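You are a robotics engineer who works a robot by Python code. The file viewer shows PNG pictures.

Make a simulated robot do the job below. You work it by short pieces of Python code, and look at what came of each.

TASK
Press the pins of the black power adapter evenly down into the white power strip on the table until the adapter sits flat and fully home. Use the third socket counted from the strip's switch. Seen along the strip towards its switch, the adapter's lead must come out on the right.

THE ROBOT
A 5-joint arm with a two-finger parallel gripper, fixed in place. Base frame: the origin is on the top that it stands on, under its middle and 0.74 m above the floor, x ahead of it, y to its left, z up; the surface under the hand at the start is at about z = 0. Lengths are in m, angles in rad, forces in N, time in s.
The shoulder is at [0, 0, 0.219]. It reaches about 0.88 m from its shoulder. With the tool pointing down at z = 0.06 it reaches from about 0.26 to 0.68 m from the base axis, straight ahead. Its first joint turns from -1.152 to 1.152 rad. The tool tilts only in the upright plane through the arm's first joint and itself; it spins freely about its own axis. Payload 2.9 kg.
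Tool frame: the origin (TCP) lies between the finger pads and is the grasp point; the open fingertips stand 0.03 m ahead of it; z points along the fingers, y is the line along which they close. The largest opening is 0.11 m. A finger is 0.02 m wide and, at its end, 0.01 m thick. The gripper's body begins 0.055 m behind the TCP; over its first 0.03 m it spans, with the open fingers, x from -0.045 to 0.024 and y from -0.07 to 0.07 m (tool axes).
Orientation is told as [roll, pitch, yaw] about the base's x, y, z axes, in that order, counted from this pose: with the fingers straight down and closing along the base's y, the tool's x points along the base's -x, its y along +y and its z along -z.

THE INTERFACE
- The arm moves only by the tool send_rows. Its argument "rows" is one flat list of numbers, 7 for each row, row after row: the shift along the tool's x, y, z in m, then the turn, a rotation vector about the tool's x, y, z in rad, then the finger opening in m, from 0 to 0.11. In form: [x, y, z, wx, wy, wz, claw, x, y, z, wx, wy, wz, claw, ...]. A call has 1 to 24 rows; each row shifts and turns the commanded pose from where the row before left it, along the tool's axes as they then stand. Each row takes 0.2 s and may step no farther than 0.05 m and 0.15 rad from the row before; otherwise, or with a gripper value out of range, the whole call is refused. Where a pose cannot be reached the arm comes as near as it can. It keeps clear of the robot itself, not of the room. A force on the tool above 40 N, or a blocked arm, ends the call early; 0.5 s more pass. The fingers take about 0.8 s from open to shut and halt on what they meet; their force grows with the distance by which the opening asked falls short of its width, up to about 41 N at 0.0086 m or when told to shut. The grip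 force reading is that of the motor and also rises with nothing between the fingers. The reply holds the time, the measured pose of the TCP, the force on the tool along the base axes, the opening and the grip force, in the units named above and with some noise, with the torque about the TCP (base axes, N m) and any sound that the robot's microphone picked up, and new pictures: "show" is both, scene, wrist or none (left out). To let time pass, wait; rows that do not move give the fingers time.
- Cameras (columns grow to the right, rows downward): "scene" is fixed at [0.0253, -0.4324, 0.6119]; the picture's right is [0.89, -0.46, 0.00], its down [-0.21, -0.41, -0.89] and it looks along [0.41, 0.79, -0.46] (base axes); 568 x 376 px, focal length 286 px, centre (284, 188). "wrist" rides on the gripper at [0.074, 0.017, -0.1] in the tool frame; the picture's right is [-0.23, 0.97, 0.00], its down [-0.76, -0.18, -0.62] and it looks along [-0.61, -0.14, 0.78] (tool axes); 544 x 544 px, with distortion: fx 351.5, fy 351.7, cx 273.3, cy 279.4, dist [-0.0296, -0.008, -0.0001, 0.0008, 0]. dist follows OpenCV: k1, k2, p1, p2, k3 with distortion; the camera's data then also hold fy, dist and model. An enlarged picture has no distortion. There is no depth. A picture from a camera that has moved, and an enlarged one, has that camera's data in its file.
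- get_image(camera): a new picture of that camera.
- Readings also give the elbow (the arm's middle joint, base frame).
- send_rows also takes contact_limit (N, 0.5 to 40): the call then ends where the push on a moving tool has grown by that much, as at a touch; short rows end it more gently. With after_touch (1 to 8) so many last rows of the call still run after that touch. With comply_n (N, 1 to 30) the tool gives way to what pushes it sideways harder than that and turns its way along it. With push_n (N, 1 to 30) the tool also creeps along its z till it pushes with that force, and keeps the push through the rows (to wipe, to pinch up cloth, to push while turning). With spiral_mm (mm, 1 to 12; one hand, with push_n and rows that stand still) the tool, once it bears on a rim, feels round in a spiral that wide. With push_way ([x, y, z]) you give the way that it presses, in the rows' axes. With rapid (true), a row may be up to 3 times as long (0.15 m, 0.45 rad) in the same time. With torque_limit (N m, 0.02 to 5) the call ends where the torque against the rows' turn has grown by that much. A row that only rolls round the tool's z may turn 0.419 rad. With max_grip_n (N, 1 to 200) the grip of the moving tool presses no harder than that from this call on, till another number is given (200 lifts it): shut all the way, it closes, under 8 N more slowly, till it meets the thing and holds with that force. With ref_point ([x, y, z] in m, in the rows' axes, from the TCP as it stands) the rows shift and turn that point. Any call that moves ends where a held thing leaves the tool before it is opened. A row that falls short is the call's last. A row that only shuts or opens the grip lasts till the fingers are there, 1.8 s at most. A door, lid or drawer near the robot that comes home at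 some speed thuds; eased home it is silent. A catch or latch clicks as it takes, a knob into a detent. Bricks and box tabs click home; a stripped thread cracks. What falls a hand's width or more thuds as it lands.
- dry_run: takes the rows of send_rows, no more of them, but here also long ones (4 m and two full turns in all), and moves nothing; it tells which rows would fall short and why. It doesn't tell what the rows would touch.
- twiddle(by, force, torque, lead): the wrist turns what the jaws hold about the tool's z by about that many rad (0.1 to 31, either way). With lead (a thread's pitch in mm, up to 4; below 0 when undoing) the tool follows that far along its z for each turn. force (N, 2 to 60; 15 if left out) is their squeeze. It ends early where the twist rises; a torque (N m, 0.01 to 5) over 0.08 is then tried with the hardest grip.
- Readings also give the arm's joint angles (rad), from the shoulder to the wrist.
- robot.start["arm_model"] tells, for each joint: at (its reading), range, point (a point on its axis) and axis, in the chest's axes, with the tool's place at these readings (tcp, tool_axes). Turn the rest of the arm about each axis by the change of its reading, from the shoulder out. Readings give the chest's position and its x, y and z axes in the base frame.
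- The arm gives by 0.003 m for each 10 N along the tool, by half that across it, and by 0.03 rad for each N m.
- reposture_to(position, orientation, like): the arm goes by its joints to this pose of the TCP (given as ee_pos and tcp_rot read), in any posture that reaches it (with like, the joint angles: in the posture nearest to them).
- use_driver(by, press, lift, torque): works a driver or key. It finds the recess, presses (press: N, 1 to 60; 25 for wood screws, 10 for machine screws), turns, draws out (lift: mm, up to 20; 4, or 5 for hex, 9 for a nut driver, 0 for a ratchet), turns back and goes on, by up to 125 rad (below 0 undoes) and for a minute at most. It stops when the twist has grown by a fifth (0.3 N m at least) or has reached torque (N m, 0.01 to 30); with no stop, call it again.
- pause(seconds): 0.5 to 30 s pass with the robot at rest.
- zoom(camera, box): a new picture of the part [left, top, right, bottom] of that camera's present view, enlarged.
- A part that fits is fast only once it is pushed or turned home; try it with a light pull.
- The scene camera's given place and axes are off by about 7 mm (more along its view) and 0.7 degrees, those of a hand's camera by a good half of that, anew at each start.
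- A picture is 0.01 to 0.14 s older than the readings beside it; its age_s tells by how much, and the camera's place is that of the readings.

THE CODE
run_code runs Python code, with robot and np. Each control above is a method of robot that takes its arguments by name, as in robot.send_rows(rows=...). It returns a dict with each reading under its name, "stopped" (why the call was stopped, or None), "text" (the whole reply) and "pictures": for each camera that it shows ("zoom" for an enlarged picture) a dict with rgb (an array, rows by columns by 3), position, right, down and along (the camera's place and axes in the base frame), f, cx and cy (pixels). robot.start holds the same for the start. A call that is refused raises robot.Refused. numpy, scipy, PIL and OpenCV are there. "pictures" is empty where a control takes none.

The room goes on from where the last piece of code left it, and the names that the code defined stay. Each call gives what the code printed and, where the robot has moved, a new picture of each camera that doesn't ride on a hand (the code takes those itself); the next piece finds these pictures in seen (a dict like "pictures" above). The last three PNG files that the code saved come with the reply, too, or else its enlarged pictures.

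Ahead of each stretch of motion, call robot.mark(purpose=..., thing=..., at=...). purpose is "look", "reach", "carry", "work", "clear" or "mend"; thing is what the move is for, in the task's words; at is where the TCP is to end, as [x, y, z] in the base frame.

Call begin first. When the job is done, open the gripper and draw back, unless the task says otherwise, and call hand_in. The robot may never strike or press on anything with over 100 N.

Request:
begin()

```text
The code runs in /workdir/runs/start0.
time_s: 0.0
ee_pos: [0.5089, 0.0696, 0.3202]
tcp_rot: [0.001, 0.001, 0.002]
force: [0.6, -0.2, 0.0]
wrist_torque: [0.01, -0.02, 0.02]
gripper_width: 0.11
grasp_force: 0.1
joint angles: [-0.136, 0.44, 0.0, 1.196, 0.0, 1.508, 0.136]
elbow: [0.1696, 0.0259, 0.5115]
chest position: [0.0009, -0.0016, 0.2194]
chest axes: [[1.0, 0.0002, 0.0], [-0.0002, 1.0, 0.0], [0.0, 0.0, 1.0]]
at 0 s; pictures: scene
```

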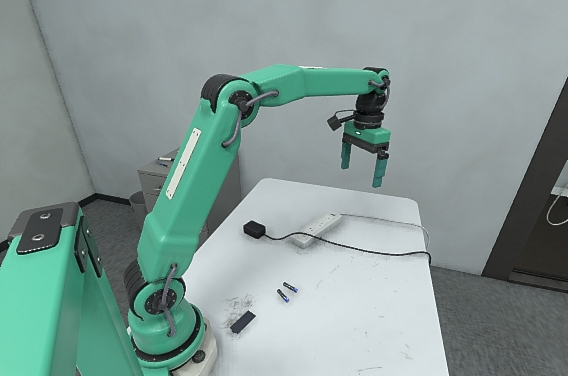

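```python
print({k:v for k,v in robot.start.items() if k not in ('pictures',)})
from PIL import Image
def save(p,name):
    Image.fromarray(p['rgb']).save(name)
def info(p): print({k:(v if k!='rgb' else v.shape) for k,v in p.items()})
w=robot.get_image(camera='wrist')
pw0=w['pictures']['wrist']; info(pw0); save(pw0,'w0.png')
z=robot.zoom(camera='scene',box=[230,190,360,276])
pz0=z['pictures']['zoom']; info(pz0); save(pz0,'z0.png')
z=robot.zoom(camera='scene',box=[220,160,460,320])
pz1=z['pictures']['zoom']; info(pz1); save(pz1,'z1.png')
```

```text
{'stopped': None, 'text': 'time_s: 0.0\nee_pos: [0.5089, 0.0696, 0.3202]\ntcp_rot: [0.001, 0.001, 0.002]\nforce: [0.6, -0.2, 0.0]\nwrist_torque: [0.01, -0.02, 0.02]\ngripper_width: 0.11\ngrasp_force: 0.1\njoint angles: [-0.136, 0.44, 0.0, 1.196, 0.0, 1.508, 0.136]\nelbow: [0.1696, 0.0259, 0.5115]\nchest position: [0.0009, -0.0016, 0.2194]\nchest axes: [[1.0, 0.0002, 0.0], [-0.0002, 1.0, 0.0], [0.0, 0.0, 1.0]]', 'time_s': 0.0, 'ee_pos': [0.5089, 0.0696, 0.3202], 'tcp_rot': [0.001, 0.001, 0.002], 'force': [0.6, -0.2, 0.0], 'wrist_torque': [0.01, -0.02, 0.02], 'gripper_width': 0.11, 'grasp_force': 0.1, 'joint angles': [-0.136, 0.44, 0.0, 1.196, 0.0, 1.508, 0.136], 'elbow': [0.1696, 0.0259, 0.5115], 'chest position': [0.0009, -0.0016, 0.2194], 'chest axes': [[1.0, 0.0002, 0.0], [-0.0002, 1.0, 0.0], [0.0, 0.0, 1.0]], 'arm_model': {'at': [-0.13666, 0.43912, 0.0, 1.19503, -0.00017, 1.50727, 0.13631], 'range': [[-1.11701, 1.11701], [-1.46608, 2.05949], [0.0, 0.0], [0.03491, 2.56563], [0.0, 0.0], [-1.8675, 2.16421], [-3.00197, 3.00197]], 'point': [[0.0, 0.0, -0.119], [0.0, 0.0, 0.0], [0.043, 0.0059, 0.0923], [0.1693, 0.0233, 0.2954], [0.2787, 0.0383, 0.3175], [0.5073, 0.0697, 0.3028], [0.5073, 0.0697, 0.2368]], 'axis': [[0.0, 0.0, -1.0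], [-0.1362, 0.9907, 0.0], [0.0, 0.0, 0.0], [-0.1362, 0.9907, 0.0], [0.0, 0.0, 0.0], [-0.1362, 0.9907, 0.0], [0.0001, 0.0, -1.0]], 'slides': [False, False, False, False, False, False, False], 'tcp': [0.5073, 0.0697, 0.1018], 'tool_axes': [[-1.0, -0.0002, -0.0001], [-0.0002, 1.0, 0.0], [0.0001, 0.0, -1.0]]}}
{'position': array([0.4319, 0.0876, 0.4214]), 'right': array([ 2.258e-01,  9.741e-01, -2.000e-04]), 'down': array([ 0.7618, -0.1765,  0.6233]), 'along': array([ 0.6071, -0.1408, -0.782 ]), 'f': 351.5, 'cx': 273.3, 'cy': 279.4, 'fy': 351.7, 'dist': array([-0.0296, -0.008 , -0.0001,  0.0008,  0.    ]), 'model': 'radial', 'age_s': 0.021, 'rgb': (544, 544, 3)}
{'position': array([ 0.0253, -0.4324,  0.6119]), 'right': array([ 0.8888, -0.4582,  0.    ]), 'down': array([-0.2115, -0.4102, -0.8872]), 'along': array([ 0.4065,  0.7885, -0.4615]), 'f': 1248.4, 'cx': 235.9, 'cy': -8.6, 'age_s': 0.043, 'rgb': (376, 568, 3)}
{'position': array([ 0.0253, -0.4324,  0.6119]), 'right': array([ 0.8888, -0.4582,  0.    ]), 'down': array([-0.2115, -0.4102, -0.8872]), 'along': array([ 0.4065,  0.7885, -0.4615]), 'f': 671.4, 'cx': 152.4, 'cy': 65.8, 'age_s': 0.043, 'rgb': (376, 568, 3)}
at 0 s; pictures: w0.png, z0.png, z1.png
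```

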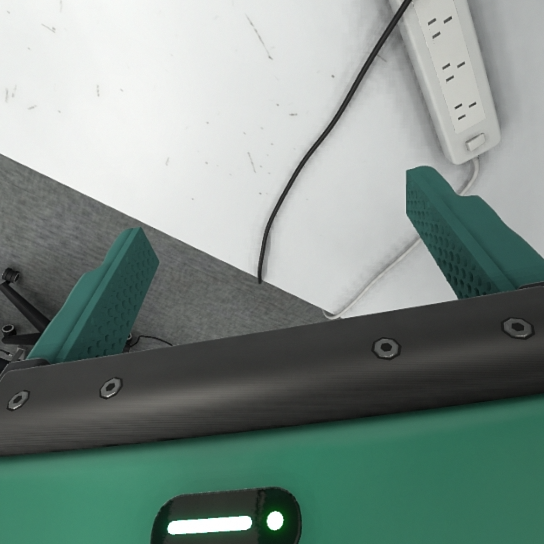

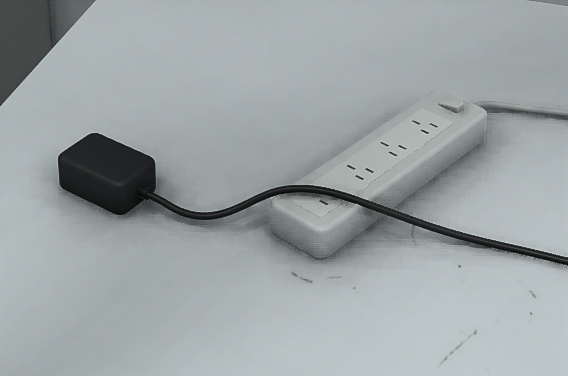

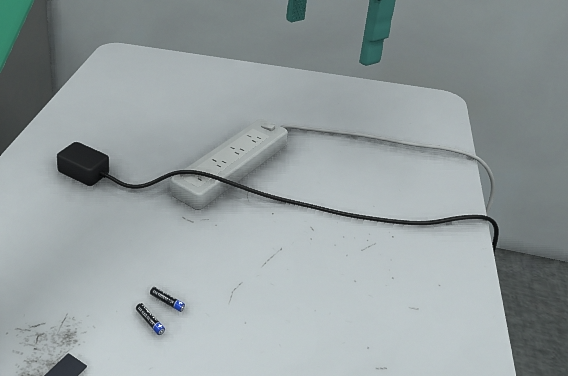

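```python
z=robot.zoom(camera='scene',box=[232,212,280,244])
pz2=z['pictures']['zoom']; info(pz2); save(pz2,'z2.png')
z=robot.zoom(camera='scene',box=[282,206,350,251])
pz3=z['pictures']['zoom']; info(pz3); save(pz3,'z3.png')
z=robot.zoom(camera='wrist',box=[350,0,530,180])
pz4=z['pictures']['zoom']; info(pz4); save(pz4,'z4.png')
```

```text
{'position': array([ 0.0253, -0.4324,  0.6119]), 'right': array([ 0.8888, -0.4582,  0.    ]), 'down': array([-0.2115, -0.4102, -0.8872]), 'along': array([ 0.4065,  0.7885, -0.4615]), 'f': 3357.2, 'cx': 613.0, 'cy': -282.0, 'age_s': 0.043, 'rgb': (376, 568, 3)}
{'position': array([ 0.0253, -0.4324,  0.6119]), 'right': array([ 0.8888, -0.4582,  0.    ]), 'down': array([-0.2115, -0.4102, -0.8872]), 'along': array([ 0.4065,  0.7885, -0.4615]), 'f': 2386.6, 'cx': 16.7, 'cy': -150.3, 'age_s': 0.043, 'rgb': (376, 568, 3)}
{'position': array([0.4319, 0.0876, 0.4214]), 'right': array([ 2.258e-01,  9.741e-01, -2.000e-04]), 'down': array([ 0.7618, -0.1765,  0.6233]), 'along': array([ 0.6071, -0.1408, -0.782 ]), 'f': 984.6, 'cx': -213.8, 'cy': 823.3, 'age_s': 0.021, 'rgb': (544, 544, 3)}
at 0 s; pictures: z2.png, z3.png, z4.png
```

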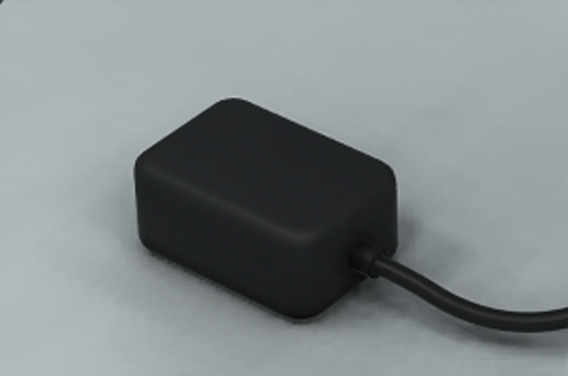

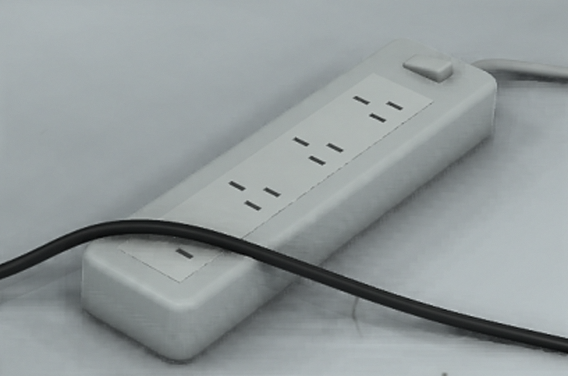

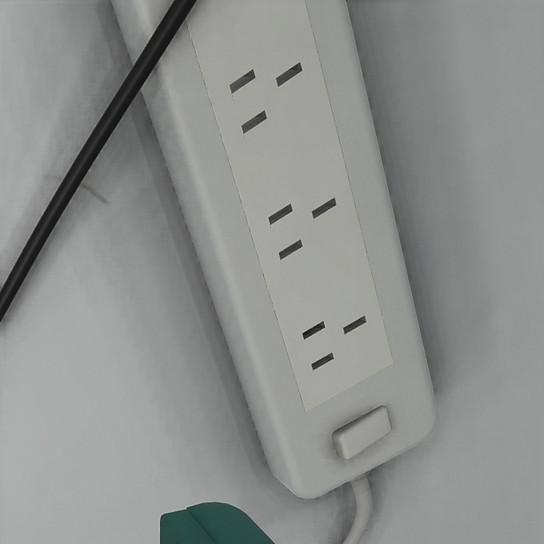

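```python
import cv2
def ray(p,u,v):
    if 'dist' in p and p.get('dist') is not None:
        K=np.array([[p['f'],0,p['cx']],[0,p.get('fy',p['f']),p['cy']],[0,0,1]])
        x,y=cv2.undistortPoints(np.array([[[u,v]]],float),K,np.array(p['dist']))[0,0]
    else:
        x=(u-p['cx'])/p['f']; y=(v-p['cy'])/p['f']
    d=x*np.array(p['right'])+y*np.array(p['down'])+np.array(p['along'])
    return np.array(p['position']),d/np.linalg.norm(d)
def onz(p,u,v,z):
    o,d=ray(p,u,v); return o+d*(z-o[2])/d[2]
def tri(obs):
    A=np.zeros((3,3));b=np.zeros(3);R=[]
    for p,u,v in obs:
        o,d=ray(p,u,v);M=np.eye(3)-np.outer(d,d);A+=M;b+=M@o;R.append((M,o))
    X=np.linalg.solve(A,b)
    return X,[np.linalg.norm(M@(X-o)) for M,o in R]
def proj(p,X):
    d=np.array(X)-p['position']
    c=np.array([d@p['right'],d@p['down'],d@p['along']])
    x,y=c[0]/c[2],c[1]/c[2]
    if p.get('dist') is not None:
        k1,k2,p1,p2,k3=p['dist'];r2=x*x+y*y;s=1+k1*r2+k2*r2*r2+k3*r2**3
        x,y=x*s+2*p1*x*y+p2*(r2+2*x*x),y*s+p1*(r2+2*y*y)+2*p2*x*y
    return np.array([p['f']*x+p['cx'],p.get('fy',p['f'])*y+p['cy']])
np.set_printoptions(precision=4,suppress=True)
sc={'1e':(361,100),'1a':(395,105.5),'1b':(378,118),'2e':(301,142),'2a':(335,148),'2b':(317,161),'3e':(237,186),'3a':(271,192.5),'3b':(253,205.5)}
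wr={'1e':(354.5,324.5),'1a':(322.5,361),'1b':(313.5,330),'2e':(323.5,208),'2a':(290.5,249.5),'2b':(280.5,214),'3e':(289,73.5),'3a':(254,122),'3b':(242.5,81)}
for k in sc:
    X,r=tri([(pz3,*sc[k]),(pz4,*wr[k])]);print(k,X,np.array(r))
for z in (0.02,0.03,0.04,0.05):
    print(z,[onz(pz2,u,v,z) for u,v in [(131,162),(232,92),(400,168),(303,240)]])
for z in (0,0.01,0.02):
    print(z,[onz(pz2,u,v,z) for u,v in [(138,245),(300,325),(400,245)]])
```

```text
1e [0.5524 0.2646 0.0424] [0.001 0.001]
1a [0.5627 0.2547 0.0424] [0.0007 0.0007]
1b [0.5515 0.2509 0.0417] [0.0008 0.0008]
2e [0.5135 0.2513 0.0409] [0.0014 0.0014]
2a [0.5237 0.2416 0.0407] [0.0011 0.0011]
2b [0.5123 0.2378 0.04  ] [0.0012 0.0012]
3e [0.4739 0.2379 0.0396] [0.0016 0.0016]
3a [0.4842 0.2283 0.0392] [0.0016 0.0016]
3b [0.4727 0.224  0.0393] [0.0015 0.0015]
0.02 [array([0.2819, 0.3857, 0.02  ]), array([0.3233, 0.4072, 0.02  ]), array([0.3534, 0.3453, 0.02  ]), array([0.3132, 0.325 , 0.02  ])]
0.03 [array([0.2776, 0.3719, 0.03  ]), array([0.3182, 0.393 , 0.03  ]), array([0.3479, 0.3321, 0.03  ]), array([0.3083, 0.3122, 0.03  ])]
0.04 [array([0.2732, 0.358 , 0.04  ]), array([0.3132, 0.3788, 0.04  ]), array([0.3423, 0.319 , 0.04  ]), array([0.3034, 0.2994, 0.04  ])]
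0.05 [array([0.2689, 0.3442, 0.05  ]), array([0.3082, 0.3646, 0.05  ]), array([0.3368, 0.3059, 0.05  ]), array([0.2986, 0.2866, 0.05  ])]
0 [array([0.2774, 0.3712, 0.    ]), array([0.3061, 0.3125, 0.    ]), array([0.3481, 0.3347, 0.    ])]
0.01 [array([0.2733, 0.358 , 0.01  ]), array([0.3015, 0.3003, 0.01  ]), array([0.3428, 0.3222, 0.01  ])]
0.02 [array([0.2692, 0.3449, 0.02  ]), array([0.2969, 0.2881, 0.02  ]), array([0.3375, 0.3097, 0.02  ])]
at 0 s; pictures: none, as the robot has not moved
```

```python
from scipy.spatial.transform import Rotation as Rot
R0=np.diag([-1.,1,-1])
def Rof(rpy): return Rot.from_euler('xyz',rpy).as_matrix()@R0
def gam(rgb,g=0.5): return (255*(rgb/255.)**g).astype(np.uint8)
z=robot.zoom(camera='scene',box=[236,214,276,244]); p=z['pictures']['zoom']
Image.fromarray(gam(p['rgb'],0.55)).resize((1136,752),Image.BICUBIC).save('a.png')
cmd={'p':np.array(robot.start['ee_pos']),'R':Rof([0,0,0]),'g':0.11}
def mkrows(poses,start=None):
    p,R=(cmd['p'],cmd['R']) if start is None else start
    rows=[]
    for q,Q,g in poses:
        rows+=list(R.T@(q-p))+list(Rot.from_matrix(R.T@Q).as_rotvec())+[g]
        p,R=q,Q
    return [float(x) for x in rows]
def yawof(R): 
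    M=R@R0; return np.arctan2(M[1,0],M[0,0])
def line(p1,yaw1,n,g=None,ease=True):
    p0=cmd['p'];y0=yawof(cmd['R']);g0=cmd['g'];g=g0 if g is None else g
    out=[]
    for i in range(1,n+1):
        s=i/n
        if ease: s=0.5*s+0.5*(3*s*s-2*s**3)
        out.append((p0+(np.array(p1)-p0)*s,Rof([0,0,y0+(yaw1-y0)*s]),g0+(g-g0)*s))
    return out
print(robot.dry_run(rows=mkrows(line([0.315,0.335,0.17],np.radians(-62),12)))['text'])
```

```text
every row is in reach
at 0 s; pictures: scene, a.png
```

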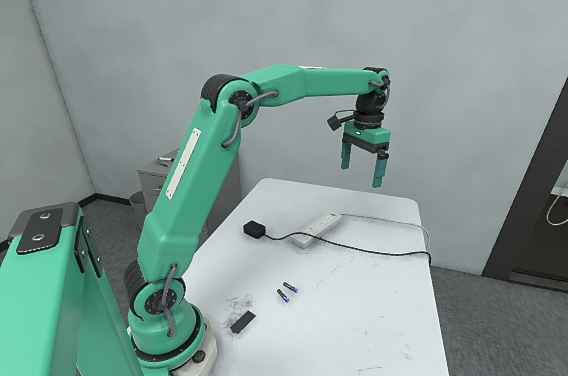

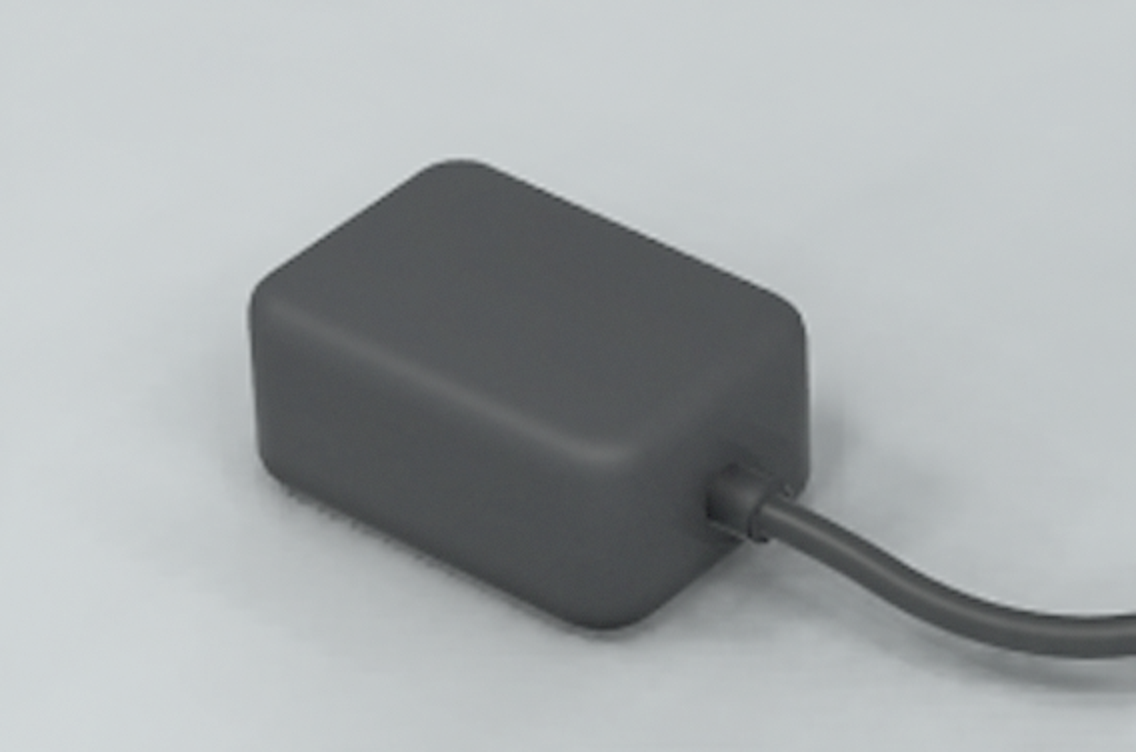

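```python
log=[]
def go(poses,**kw):
    r=robot.send_rows(rows=mkrows(poses),**kw)
    if r['stopped'] is None:
        cmd['p'],cmd['R'],cmd['g']=poses[-1][0].copy(),poses[-1][1].copy(),poses[-1][2]
    else:
        cmd['p']=np.array(r['ee_pos']);cmd['R']=Rof(r['tcp_rot'])
    print(r['text']); log.append(r)
    return r
robot.mark(purpose='reach',thing='black power adapter',at=[0.31,0.335,0.16])
r1=go(line([0.31,0.335,0.16],np.radians(-62),12,g=0.085),show='wrist')
pw1=r1['pictures']['wrist'];info(pw1);save(pw1,'w1.png')
```

```text
time_s: 3.1
ee_pos: [0.3054, 0.335, 0.1619]
tcp_rot: [-0.001, -0.002, -1.082]
force: [-0.1, 0.3, 0.2]
wrist_torque: [-0.01, -0.03, 0.01]
gripper_width: 0.0891
grasp_force: 0.1
joint angles: [-0.831, 0.384, 0.0, 1.763, 0.0, 0.998, 1.913]
elbow: [0.1048, 0.1152, 0.5256]
joints allow a turn about the tool's z of: [1.047, -4.887]
chest position: [0.0009, -0.0016, 0.2194]
chest axes: [[1.0, 0.0, 0.0], [0.0, 1.0, 0.0], [0.0, 0.0, 1.0]]
{'position': array([0.2864, 0.41  , 0.2618]), 'right': array([ 0.9668,  0.2556, -0.0025]), 'down': array([ 0.2011, -0.7549,  0.6242]), 'along': array([ 0.1576, -0.604 , -0.7813]), 'f': 351.5, 'cx': 273.3, 'cy': 279.4, 'fy': 351.7, 'dist': array([-0.0296, -0.008 , -0.0001,  0.0008,  0.    ]), 'model': 'radial', 'age_s': 0.047, 'rgb': (544, 544, 3)}
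at 3 s; pictures: scene, w1.png
```

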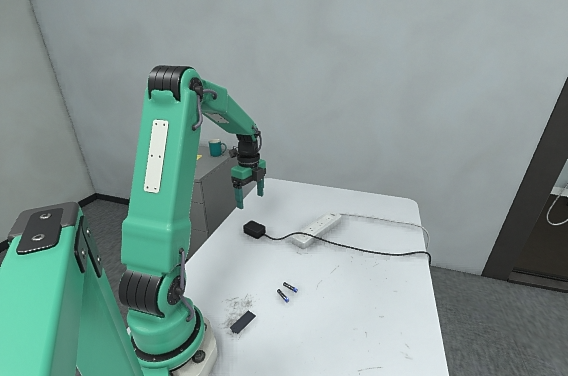

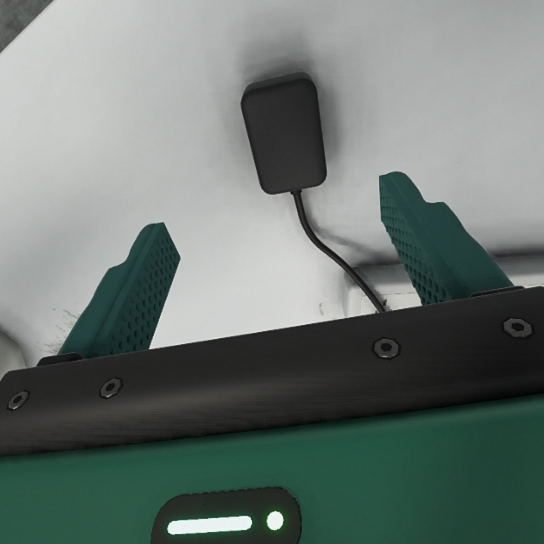

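```python
z=robot.zoom(camera='wrist',box=[205,55,365,215]); pw1z=z['pictures']['zoom']; info(pw1z); print(z['text'])
Image.fromarray(gam(pw1z['rgb'],0.6)).resize((1088,1088),Image.BICUBIC).save('a.png')
z=robot.zoom(camera='scene',box=[220,160,292,240]); ps1z=z['pictures']['zoom']; info(ps1z)
Image.fromarray(gam(ps1z['rgb'],0.6)).resize((ps1z['rgb'].shape[1]*2,ps1z['rgb'].shape[0]*2),Image.BICUBIC).save('b.png')
w=robot.get_image(camera='wrist'); print(w['text'])
```

```text
{'position': array([0.2864, 0.41  , 0.2618]), 'right': array([ 0.9668,  0.2556, -0.0025]), 'down': array([ 0.2011, -0.7549,  0.6242]), 'along': array([ 0.1576, -0.604 , -0.7813]), 'f': 1169.9, 'cx': 232.7, 'cy': 758.3, 'age_s': 0.047, 'rgb': (544, 544, 3)}
3.33 times; it has an f, cx and cy of its own
{'position': array([ 0.0252, -0.4323,  0.6119]), 'right': array([ 0.8887, -0.4584,  0.    ]), 'down': array([-0.2115, -0.4101, -0.8872]), 'along': array([ 0.4067,  0.7885, -0.4615]), 'f': 1342.9, 'cx': 415.6, 'cy': 131.6, 'age_s': 0.036, 'rgb': (376, 568, 3)}
taken
at 3 s; pictures: a.png, b.png
```

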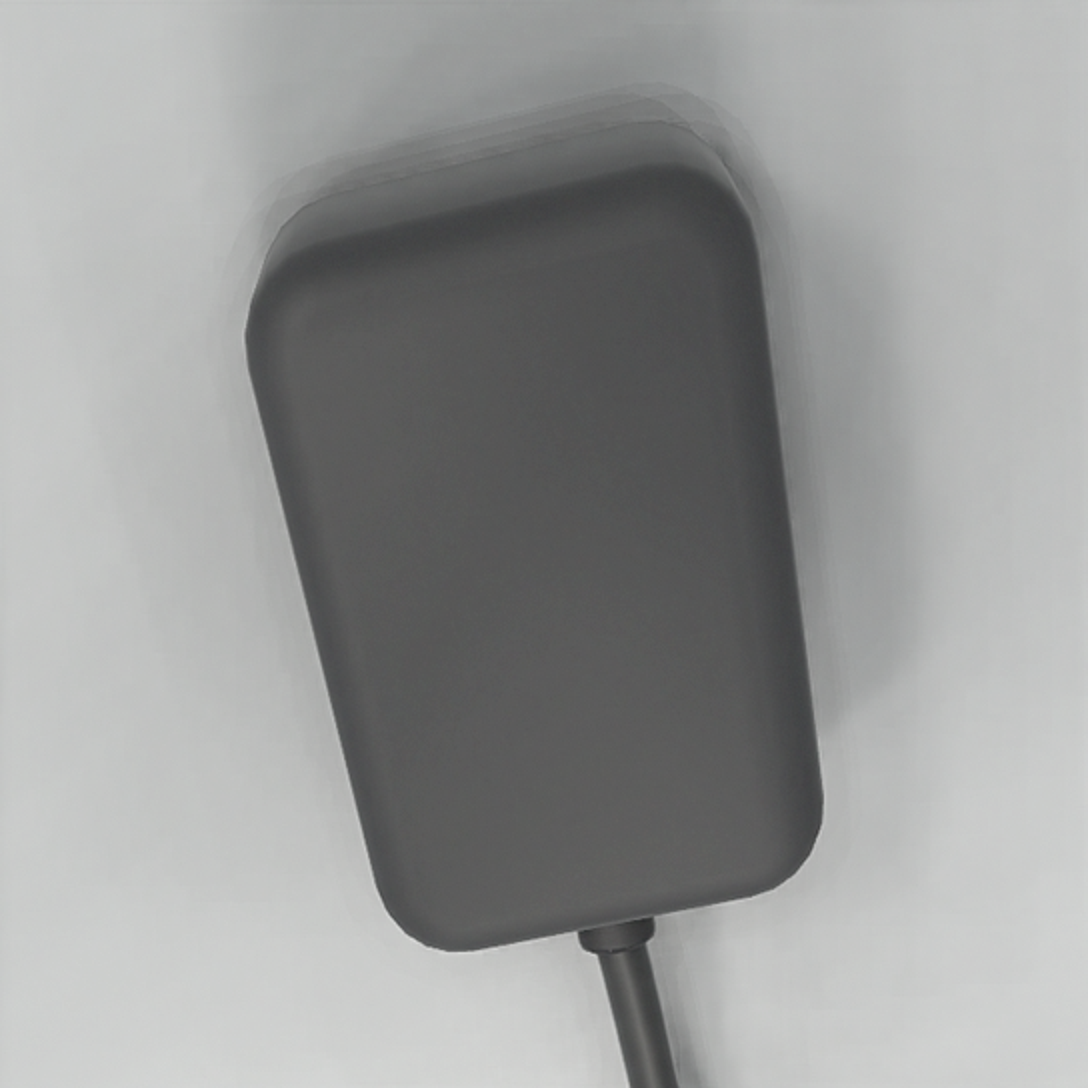

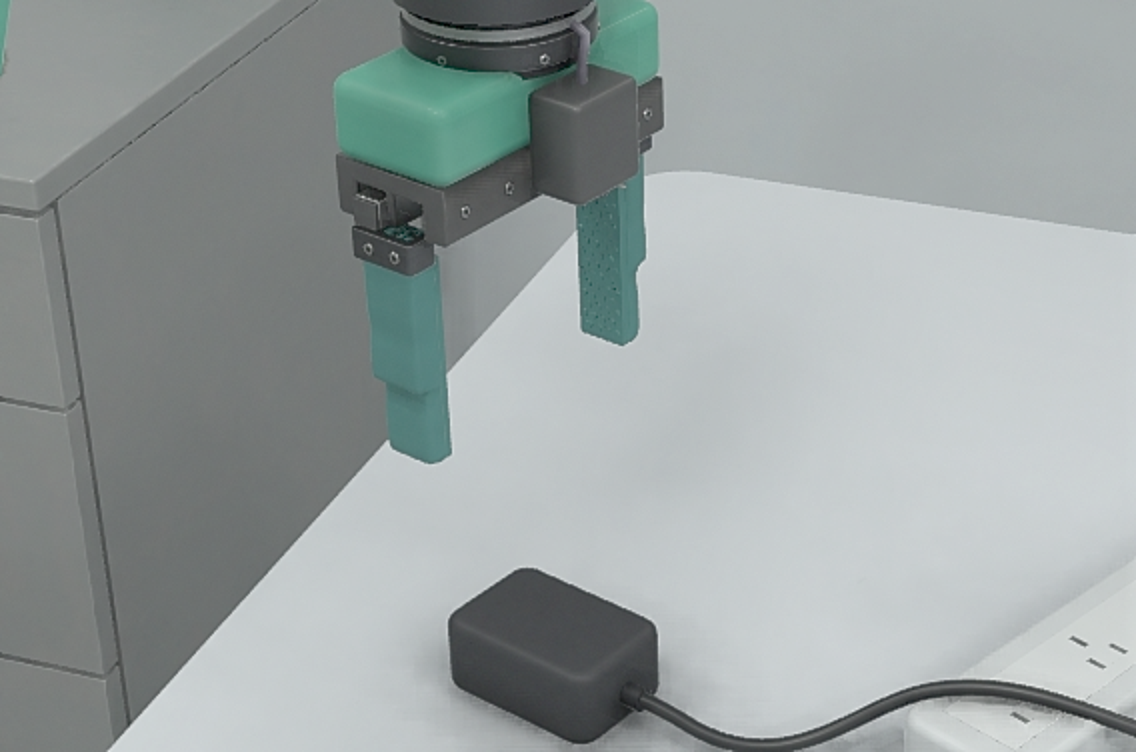

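```python
from scipy.optimize import least_squares
def tipc(r,gw=None):
    P=np.array(r['ee_pos']);R=Rof(r['tcp_rot']);g=r['gripper_width'] if gw is None else gw
    return {(sx,sy):P+R@np.array([sx*0.01,sy*g/2,0.03]) for sx in(-1,1) for sy in(-1,1)}
for k,X in tipc(r1).items(): print(k,X,'scene',proj(ps1z,X)*2,'wrist',proj(pw1,X))
for k,X in tipc(robot.start).items(): print(k,X,'wrist',proj(pw0,X),'scene z1',proj(pz1,X))
z=robot.zoom(camera='wrist',box=[110,190,210,290]); pfl=z['pictures']['zoom']
z=robot.zoom(camera='wrist',box=[355,145,455,245]); pfr=z['pictures']['zoom']
ims=[]
for p in (pfl,pfr):
    im=gam(p['rgb'],0.6).copy()
    for k,X in tipc(r1).items():
        u=proj(p,X); print(k,u); cv2.circle(im,(int(u[0]),int(u[1])),3,(255,0,0),-1)
    ims.append(im)
Image.fromarray(np.hstack(ims)).save('a.png')
z=robot.zoom(camera='scene',box=[228,180,276,214]); pfs=z['pictures']['zoom']
im=gam(pfs['rgb'],0.6).copy()
for k,X in tipc(r1).items():
    u=proj(pfs,X); print(k,u); cv2.circle(im,(int(u[0]),int(u[1])),2,(255,0,0),-1)
Image.fromarray(im).resize((1136,752),Image.BICUBIC).save('b.png')
```

```text
(-1, -1) [0.2708 0.3052 0.132 ] scene [474.7358 475.6539] wrist [183.4695 268.4522]
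(-1, 1) [0.3494 0.347  0.1319] scene [639.4602 367.8209] wrist [379.232  230.4058]
(1, -1) [0.2614 0.3228 0.1319] scene [430.3242 457.943 ] wrist [165.7337 232.0241]
(1, 1) [0.34   0.3647 0.1318] scene [596.2964 352.4036] wrist [376.7847 187.3008]
(-1, -1) [0.519  0.0147 0.2901] wrist [164.7813 273.8906] scene z1 [376.2506  63.5769]
(-1, 1) [0.5188 0.1246 0.2902] wrist [403.3067 227.785 ] scene z1 [308.5639  25.3455]
(1, -1) [0.499  0.0146 0.2902] wrist [146.0332 238.8056] scene z1 [361.6963  67.6446]
(1, 1) [0.4988 0.1246 0.2903] wrist [402.9984 184.7597] scene z1 [294.9163  28.5612]
(-1, -1) [400.9486 426.1218]
(-1, 1) [1451.2117  222.0453]
(1, -1) [304.8801 230.4612]
(1, 1) [1438.8105   -9.848 ]
(-1, -1) [-916.1759  667.7745]
(-1, 1) [129.5643 464.5768]
(1, -1) [-1011.8307   472.9565]
(1, 1) [117.2165 233.6821]
(-1, -1) [218.539  338.4406]
(-1, 1) [412.3283 211.5809]
(1, -1) [166.2911 317.6048]
(1, 1) [361.5485 193.4433]
at 3 s; pictures: a.png, b.png
```

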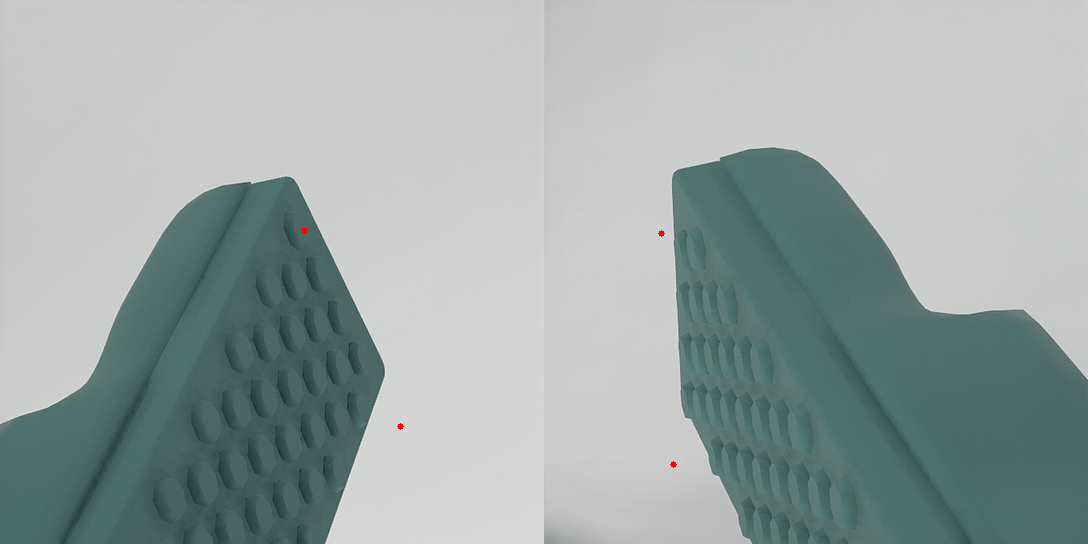

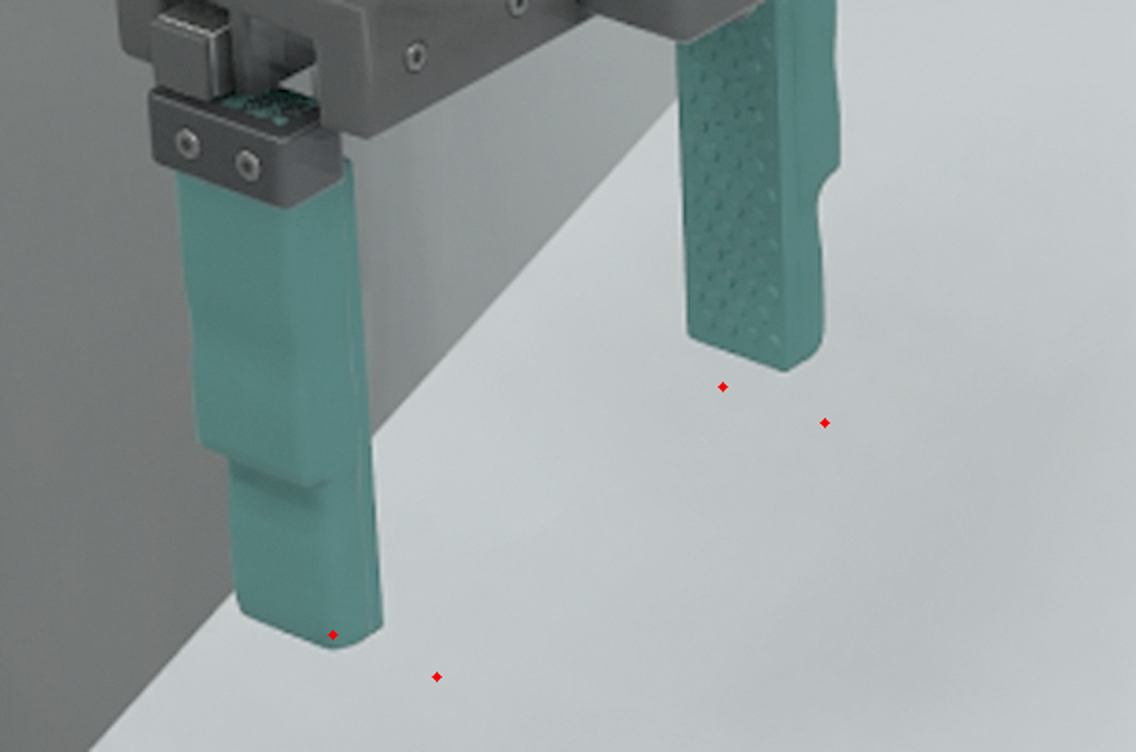

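```python
def corr(p,c):
    Rc=np.stack([p['right'],p['down'],p['along']],1)
    U,_,Vt=np.linalg.svd(Rc);Rc=U@Vt
    q=dict(p);q['position']=np.array(p['position'])+Rc@c[:3]
    Rn=Rc@Rot.from_rotvec(c[3:6]).as_matrix()
    q['right'],q['down'],q['along']=Rn.T
    return q
def contour(p,thr,seed,open_k):
    g=cv2.GaussianBlur(p['rgb'].astype(np.float32).mean(2),(0,0),0.7)
    m=(g<thr).astype(np.uint8)
    mo=cv2.morphologyEx(m,cv2.MORPH_OPEN,cv2.getStructuringElement(cv2.MORPH_ELLIPSE,(open_k,open_k)))
    n,l=cv2.connectedComponents(mo);mo=(l==l[seed[1],seed[0]]).astype(np.uint8)
    c=max(cv2.findContours(mo,cv2.RETR_EXTERNAL,cv2.CHAIN_APPROX_NONE)[0],key=len)[:,0,:]
    return c.astype(float)
print(pz2['rgb'][200,250],pz2['rgb'][100,100],pw1z['rgb'][270,270],pw1z['rgb'][400,100],pw1z['rgb'][95,230],pw1z['rgb'][75,230])
cS=contour(pz2,85,(250,200),41)
cW=contour(pw1z,85,(270,270),51)
cS=cS[~((cS[:,0]>340)&(cS[:,1]>245)&(cS[:,1]<305))][::6]
cW=cW[~((cW[:,1]>445)&(cW[:,0]>275)&(cW[:,0]<345))]
cW=cW[cW[:,1]>165-(cW[:,0]-120)*0.2][::8]
def boxdist(p,pts,c,R,half,r):
    # signed min distance of each ray to rounded box
    o=np.array(p['position'])
    x=(pts[:,0]-p['cx'])/p['f'];y=(pts[:,1]-p['cy'])/p['f']
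    d=x[:,None]*p['right']+y[:,None]*p['down']+p['along'];d/=np.linalg.norm(d,axis=1)[:,None]
    ol=(o-c)@R;dl=d@R;h=np.array(half)-r
    t0=-(dl@ol);lo=t0-0.08;hi=t0+0.08
    def sd(t):
        q=np.abs(ol+dl*t[:,None])-h
        return np.linalg.norm(np.maximum(q,0),axis=1)+np.minimum(q.max(1),0)
    for _ in range(45):
        a=lo+(hi-lo)*0.382;b=lo+(hi-lo)*0.618
        m=sd(a)<sd(b);hi=np.where(m,b,hi);lo=np.where(m,lo,a)
    return sd((lo+hi)/2)-r
tipobs=[(pfl,'w',r1,(1,-1),(291,176),3),(pfl,'w',r1,(-1,-1),(386,371),3),(pfr,'w',r1,(1,1),(129,171),3),(pfr,'w',r1,(-1,1),(139,416),5),
(pfs,'s',r1,(1,1),(344,168),2),(pfs,'s',r1,(-1,1),(392.5,186.5),2),(pfs,'s',r1,(-1,-1),(192,313),2),
(pw0,'w',robot.start,(1,-1),(141,227),1.5),(pw0,'w',robot.start,(-1,-1),(159,262),1.5),(pw0,'w',robot.start,(1,1),(406,170),1.5)]
def strip_pts(s):
    # s: x,y,z of socket 3's line-slot midpoint, yaw, pitch, half spacing, earth offset
    a=np.array([np.cos(s[3]),np.sin(s[3]),0]);l=np.array([-a[1],a[0],0]);out={}
    for i in (1,2,3,4):
        c=s[:3]+a*s[4]*(3-i)
        out[f'{i}a']=c+a*s[5];out[f'{i}b']=c-a*s[5];out[f'{i}e']=c+l*s[6]
    return out
def res(x,verbose=False):
    cs,cw=x[:6],x[6:12];s=x[12:19];a=x[19:27];ft=x[27:30]
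    C={'s':cs,'w':cw};o=[]
    o+=list(cs/np.array([.004,.004,.007,.007,.007,.007]))+list(cw/np.array([.0025,.0025,.004,.004,.004,.004]))
    o+=list(ft/np.array([.0005,.001,.001]))
    for p,t,r,k,uv,sg in tipobs:
        X=np.array(r['ee_pos'])+Rof(r['tcp_rot'])@np.array([k[0]*(0.01+ft[0]),k[1]*(r['gripper_width']/2+ft[1]),0.03+ft[2]])
        o+=list((proj(corr(p,C[t]),X)-uv)/sg)
    sp=strip_pts(s);q3=corr(pz3,cs);q4=corr(pz4,cw)
    for k in sc: o+=list((proj(q3,sp[k])-sc[k])/2)+list((proj(q4,sp[k])-wr[k])/2)
    R=Rot.from_euler('z',a[3]).as_matrix()
    o+=list(boxdist(corr(pz2,cs),cS,a[:3],R,a[4:7],a[7])/0.001)+list(boxdist(corr(pw1z,cw),cW,a[:3],R,a[4:7],a[7])/0.001)
    return np.array(o)
x0=np.r_[np.zeros(12),0.478,0.226,0.039,0.33,0.041,0.006,0.012, 0.305,0.335,0.03,np.radians(-62),0.034,0.023,0.015,0.005,0,0,0]
f=least_squares(res,x0,x_scale=0.001);x=f.x
sd=np.sqrt(np.diag(np.linalg.inv(f.jac.T@f.jac)))
print(f.cost,'\nscene',x[:6],'\nwrist',x[6:12],'\nstrip',x[12:19],sd[12:19],'\nadapter',x[19:27],sd[19:27],np.degrees(x[22]),x[27:])
print(f.fun[:71].round(1)); print(np.abs(f.fun[71:]).max(),f.fun[71:].std())
```

```text
[36 39 39] [171 180 181] [42 42 42] [163 164 163] [49 51 51] [77 79 78]
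Traceback (most recent call last):
  File "code8", line 61, in <module>
    sd=np.sqrt(np.diag(np.linalg.inv(f.jac.T@f.jac)))
                       ~~~~~~~~~~~~~^^^^^^^^^^^^^^^
numpy.linalg.LinAlgError: Singular matrix
at 3 s; pictures: none, as the robot has not moved
```

```python
print(f.cost,'\nscene',x[:6],'\nwrist',x[6:12],'\nstrip',x[12:19],'\nadapter',x[19:27],np.degrees(x[22]),x[27:])
print(len(cS),len(cW),np.abs(f.jac).sum(0))
a=gam(pz2['rgb']).copy();b=gam(pw1z['rgb']).copy()
for u in cS: cv2.circle(a,(int(u[0]),int(u[1])),1,(255,0,0),-1)
for u in cW: cv2.circle(b,(int(u[0]),int(u[1])),1,(255,0,0),-1)
Image.fromarray(a).save('a.png');Image.fromarray(b).save('b.png')
print(f.fun[:71].round(1)); print(np.abs(f.fun[71:]).max(),f.fun[71:].std())
```

```text
68.08527459194985 
scene [ 0.003   0.0017  0.0027 -0.0051  0.0031 -0.0092] 
wrist [ 0.0004  0.0036  0.0042 -0.0016 -0.0002 -0.0041] 
strip [0.4855 0.2254 0.0315 0.3483 0.0429 0.0062 0.0129] 
adapter [ 0.3144  0.3364  0.0143 -1.1267  0.0323  0.0233  0.0154 -0.0786] -64.55439730662705 [-0.0003 -0.0001  0.0001]
104 94 [ 60003.9152  65906.4751  13220.6286  66972.6654  60674.5584  10257.2765
 105686.3485  56647.1468  35230.4649  17154.2298  26959.1652  13134.7353
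  28099.1911  28879.0116  16766.9703   1558.8411  25659.4099  18356.9639
  11702.8479 114283.8647  70166.7068  51952.1002   1903.6209  37205.89
 108858.8124  51942.3419      0.      29832.2885  29926.9126  20330.0048]
[ 0.7  0.4  0.4 -0.7  0.4 -1.3  0.1  1.4  1.  -0.4 -0.1 -1.  -0.6 -0.1
  0.1 -0.8 -0.7 -0.4  0.7  0.5 -0.1  0.4 -1.9 -1.5  1.  -1.1  0.7  1.3
 -0.2  1.   1.1  1.6  1.5  0.1  2.1 -0.1  0.5  0.1  0.5 -0.7  0.6 -0.
  0.5 -0.6  0.2  0.   0.3  0.1  0.1  0.3 -0.1 -0.1  0.  -0.  -0.  -0.
 -0.2 -0.1 -0.   0.6 -0.2  0.1 -0.1  0.7 -0.3 -0.1 -0.5  0.3 -0.2 -0.1
 -0.4]
2.073024163333159 0.7122389647917967
at 3 s; pictures: a.png, b.png
```

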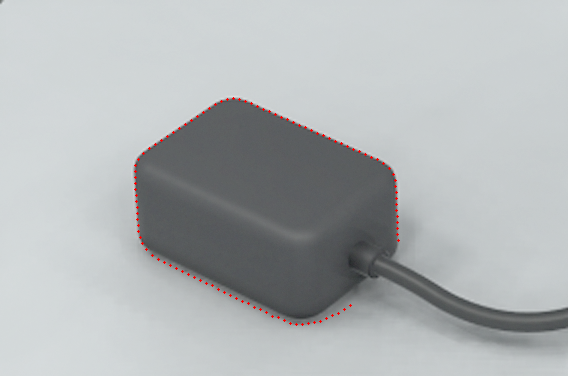

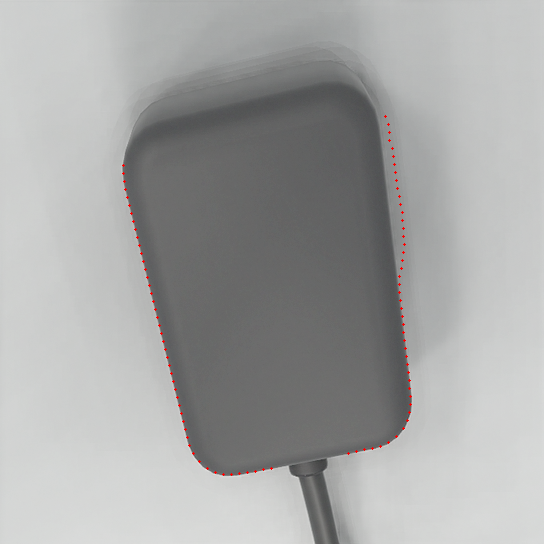

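```python
from scipy.ndimage import map_coordinates, gaussian_filter
def snap(p,c,rng=5,sig=1.0):
    g=gaussian_filter(np.log(p['rgb'].astype(float).mean(2)+5),sig)
    t=np.roll(c,-6,0)-np.roll(c,6,0);t/=np.linalg.norm(t,axis=1)[:,None]
    n=np.stack([t[:,1],-t[:,0]],1);n*=np.sign(((c-c.mean(0))*n).sum(1))[:,None]
    s=np.arange(-rng,rng+.01,.25);P=c[:,None,:]+s[None,:,None]*n[:,None,:]
    v=map_coordinates(np.exp(g),[P[...,1],P[...,0]],order=3);d=np.gradient(v,axis=1)
    return c+s[d.argmax(1)][:,None]*n
cS=snap(pz2,contour(pz2,58,(250,200),41),4,1.2)
cW=snap(pw1z,contour(pw1z,56,(270,270),51),3,0.8)
cS=cS[~((cS[:,0]>340)&(cS[:,1]>245)&(cS[:,1]<305))][::6]
cW=cW[~((cW[:,1]>445)&(cW[:,0]>275)&(cW[:,0]<345))]
cW=cW[cW[:,1]>165-(cW[:,0]-120)*0.2][::8]
def res(x,verbose=False):
    cs,cw=x[:6],x[6:12];s=x[12:19];a=x[19:27];ft=x[27:30]
    C={'s':cs,'w':cw};o=[]
    o+=list(cs/np.array([.004,.004,.007,.007,.007,.007]))+list(cw/np.array([.0025,.0025,.004,.004,.004,.004]))
    o+=list(ft/np.array([.0005,.001,.001]))
    for p,t,r,k,uv,sg in tipobs:
        X=np.array(r['ee_pos'])+Rof(r['tcp_rot'])@np.array([k[0]*(0.01+ft[0]),k[1]*(r['gripper_width']/2+ft[1]),0.03+ft[2]])
        o+=list((proj(corr(p,C[t]),X)-uv)/sg)
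    sp=strip_pts(s);q3=corr(pz3,cs);q4=corr(pz4,cw)
    for k in sc: o+=list((proj(q3,sp[k])-sc[k])/2)+list((proj(q4,sp[k])-wr[k])/2)
    R=Rot.from_euler('xyz',[x[30],x[31],a[3]]).as_matrix()
    o+=list(boxdist(corr(pz2,cs),cS,a[:3],R,a[4:7],a[7])/0.0007)+list(boxdist(corr(pw1z,cw),cW,a[:3],R,a[4:7],a[7])/0.0007)
    o+=[(a[7]-0.006)/0.002]
    return np.array(o)
x0=np.r_[x[:19], 0.31,0.335,0.02,np.radians(-64),0.034,0.023,0.015,0.006,0,0,0,0,0]
f=least_squares(res,x0,x_scale=0.001);x=f.x
sd=np.sqrt(np.diag(np.linalg.pinv(f.jac.T@f.jac)))
print(f.cost,'\nscene',x[:6],'\nwrist',x[6:12],'\nstrip',x[12:19],sd[12:19],'\nadapter',x[19:27],sd[19:27],np.degrees(x[22]),x[27:],sd[27:])
print(f.fun[:71].round(1)); print(np.abs(f.fun[71:]).max(),f.fun[71:].std())
a=gam(pz2['rgb']).copy();b=gam(pw1z['rgb']).copy()
for u in cS: cv2.circle(a,(int(u[0]),int(u[1])),1,(255,0,0),-1)
for u in cW: cv2.circle(b,(int(u[0]),int(u[1])),1,(255,0,0),-1)
Image.fromarray(a).save('a.png');Image.fromarray(b).save('b.png')
```

```text
24.372654985142944 
scene [ 0.0034  0.0025  0.0069 -0.0051  0.0022 -0.0064] 
wrist [ 0.0004  0.0039  0.0017 -0.0021 -0.     -0.0034] 
strip [0.4852 0.2275 0.0295 0.3481 0.0433 0.0063 0.013 ] [0.001  0.001  0.0018 0.0055 0.0003 0.0002 0.0003] 
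adapter [ 0.3138  0.337   0.0148 -1.1032  0.0347  0.0239  0.0187  0.0083] [0.0004 0.0004 0.0011 0.0051 0.0003 0.0001 0.0003 0.0006] -63.208930338704704 [-0.0001  0.0006  0.0001 -0.0115  0.0023] [0.0001 0.0003 0.0009 0.0159 0.0096]
[ 0.8  0.6  1.  -0.7  0.3 -0.9  0.2  1.6  0.4 -0.5 -0.  -0.8 -0.3  0.6
  0.1 -0.7 -0.7 -0.3  0.6  0.  -0.2  0.1 -2.  -0.7 -0.1  0.1 -0.3  0.5
  0.3  1.3  1.   1.8  1.4 -0.4  2.1  0.   0.2  0.   0.2 -0.4  0.2 -0.1
  0.2 -0.3 -0.  -0.   0.1 -0.  -0.   0.3 -0.1 -0.1 -0.  -0.1 -0.1 -0.
 -0.2 -0.1 -0.   0.2  0.   0.1  0.1  0.5 -0.1 -0.  -0.3  0.   0.1 -0.1
 -0.1]
1.3638490983194225 0.3249165042250462
at 3 s; pictures: a.png, b.png
```

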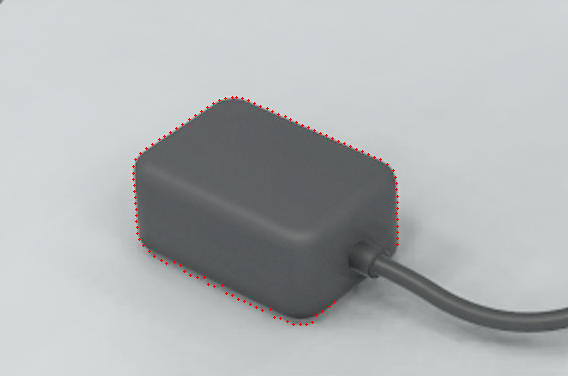

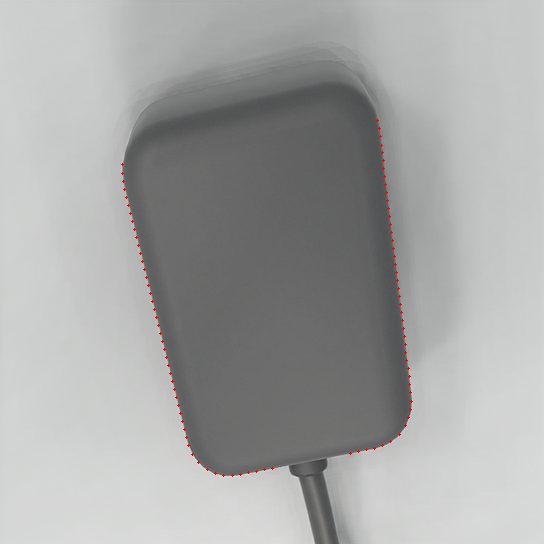

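```python
z=robot.zoom(camera='scene',box=[290,235,410,315]); pst=z['pictures']['zoom']
def projN(p,X):
    d=X-np.array(p['position'])
    c=np.stack([d@p['right'],d@p['down'],d@p['along']],-1)
    x,y=c[...,0]/c[...,2],c[...,1]/c[...,2]
    if p.get('dist') is not None:
        k1,k2,p1,p2,k3=p['dist'];r2=x*x+y*y;s=1+k1*r2+k2*r2*r2+k3*r2**3
        x,y=x*s+2*p1*x*y+p2*(r2+2*x*x),y*s+p1*(r2+2*y*y)+2*p2*x*y
    return np.stack([p['f']*x+p['cx'],p.get('fy',p['f'])*y+p['cy']],-1)
def ortho(p,x0,x1,y0,y1,z,res_):
    xs=np.arange(x0,x1,res_);ys=np.arange(y1,y0,-res_)
    X=np.stack(list(np.meshgrid(xs,ys))+[np.full((len(ys),len(xs)),z)],-1)
    uv=projN(p,X).astype(np.float32)
    return cv2.remap(p['rgb'],uv[...,0],uv[...,1],cv2.INTER_CUBIC)
A=ortho(corr(pst,x[:6]),0.40,0.72,-0.12,0.28,0,0.0006);B=ortho(corr(pw0,x[6:12]),0.40,0.72,-0.12,0.28,0,0.0006)
def enh(a):
    g=a.astype(float).mean(2);g=g/(gaussian_filter(g,15)+1);return np.clip((g-0.7)/0.4*255,0,255).astype(np.uint8)
Image.fromarray(np.hstack([enh(A),enh(B)])).save('a.png')
Image.fromarray(np.stack([enh(A),enh(B),enh(B)],-1)).resize((1066,1334)).save('b.png')
```

```text
at 3 s; pictures: a.png, b.png
```

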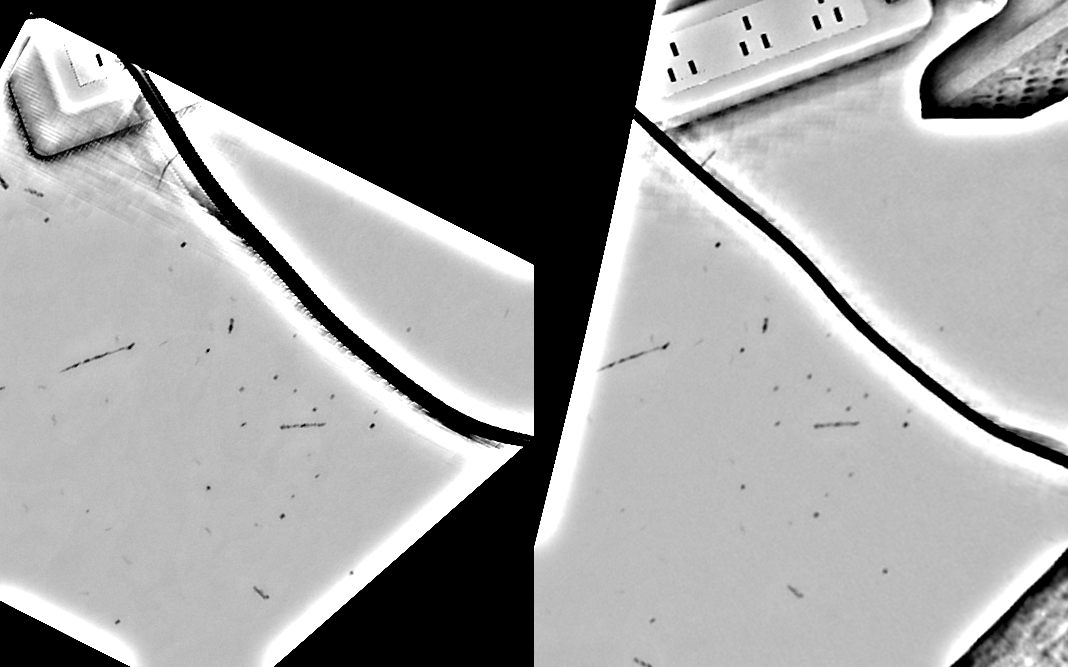

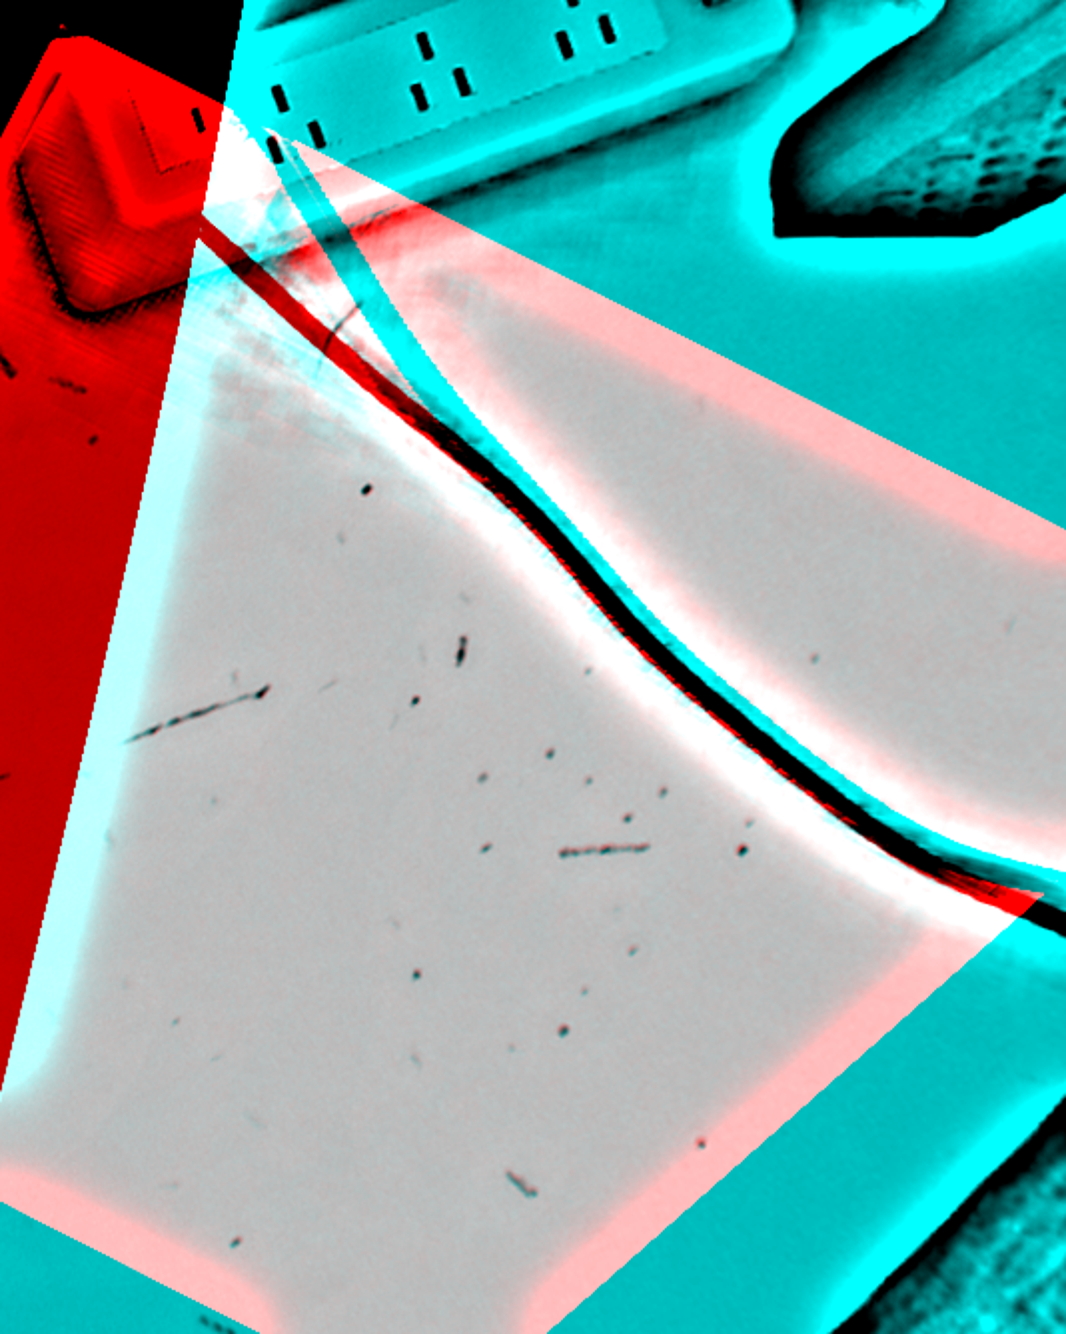

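```python
print(tri([(corr(pz2,x[:6]),377,264),(corr(pw1z,x[6:12]),310,474)]))
acc=np.mean([robot.zoom(camera='wrist',box=[205,45,365,205])['pictures']['zoom']['rgb'].astype(float) for _ in range(2)],0)
g=acc.mean(2);Image.fromarray(np.clip((g-30)/140*255,0,255).astype(np.uint8)).resize((1088,1088),Image.BICUBIC).save('a.png')
z=robot.zoom(camera='scene',box=[215,275,315,341]); save(z['pictures']['zoom'],'b.png')
z=robot.zoom(camera='scene',box=[232,212,292,252]); p=z['pictures']['zoom']
g=p['rgb'].astype(float).mean(2);Image.fromarray(np.clip((g-20)/170*255,0,255).astype(np.uint8)).resize((1136,752),Image.BICUBIC).save('c.png')
```

```text
(array([0.3332, 0.2981, 0.0142]), [np.float64(0.0006199259417313473), np.float64(0.0006199259417313314)])
at 3 s; pictures: a.png, b.png, c.png
```

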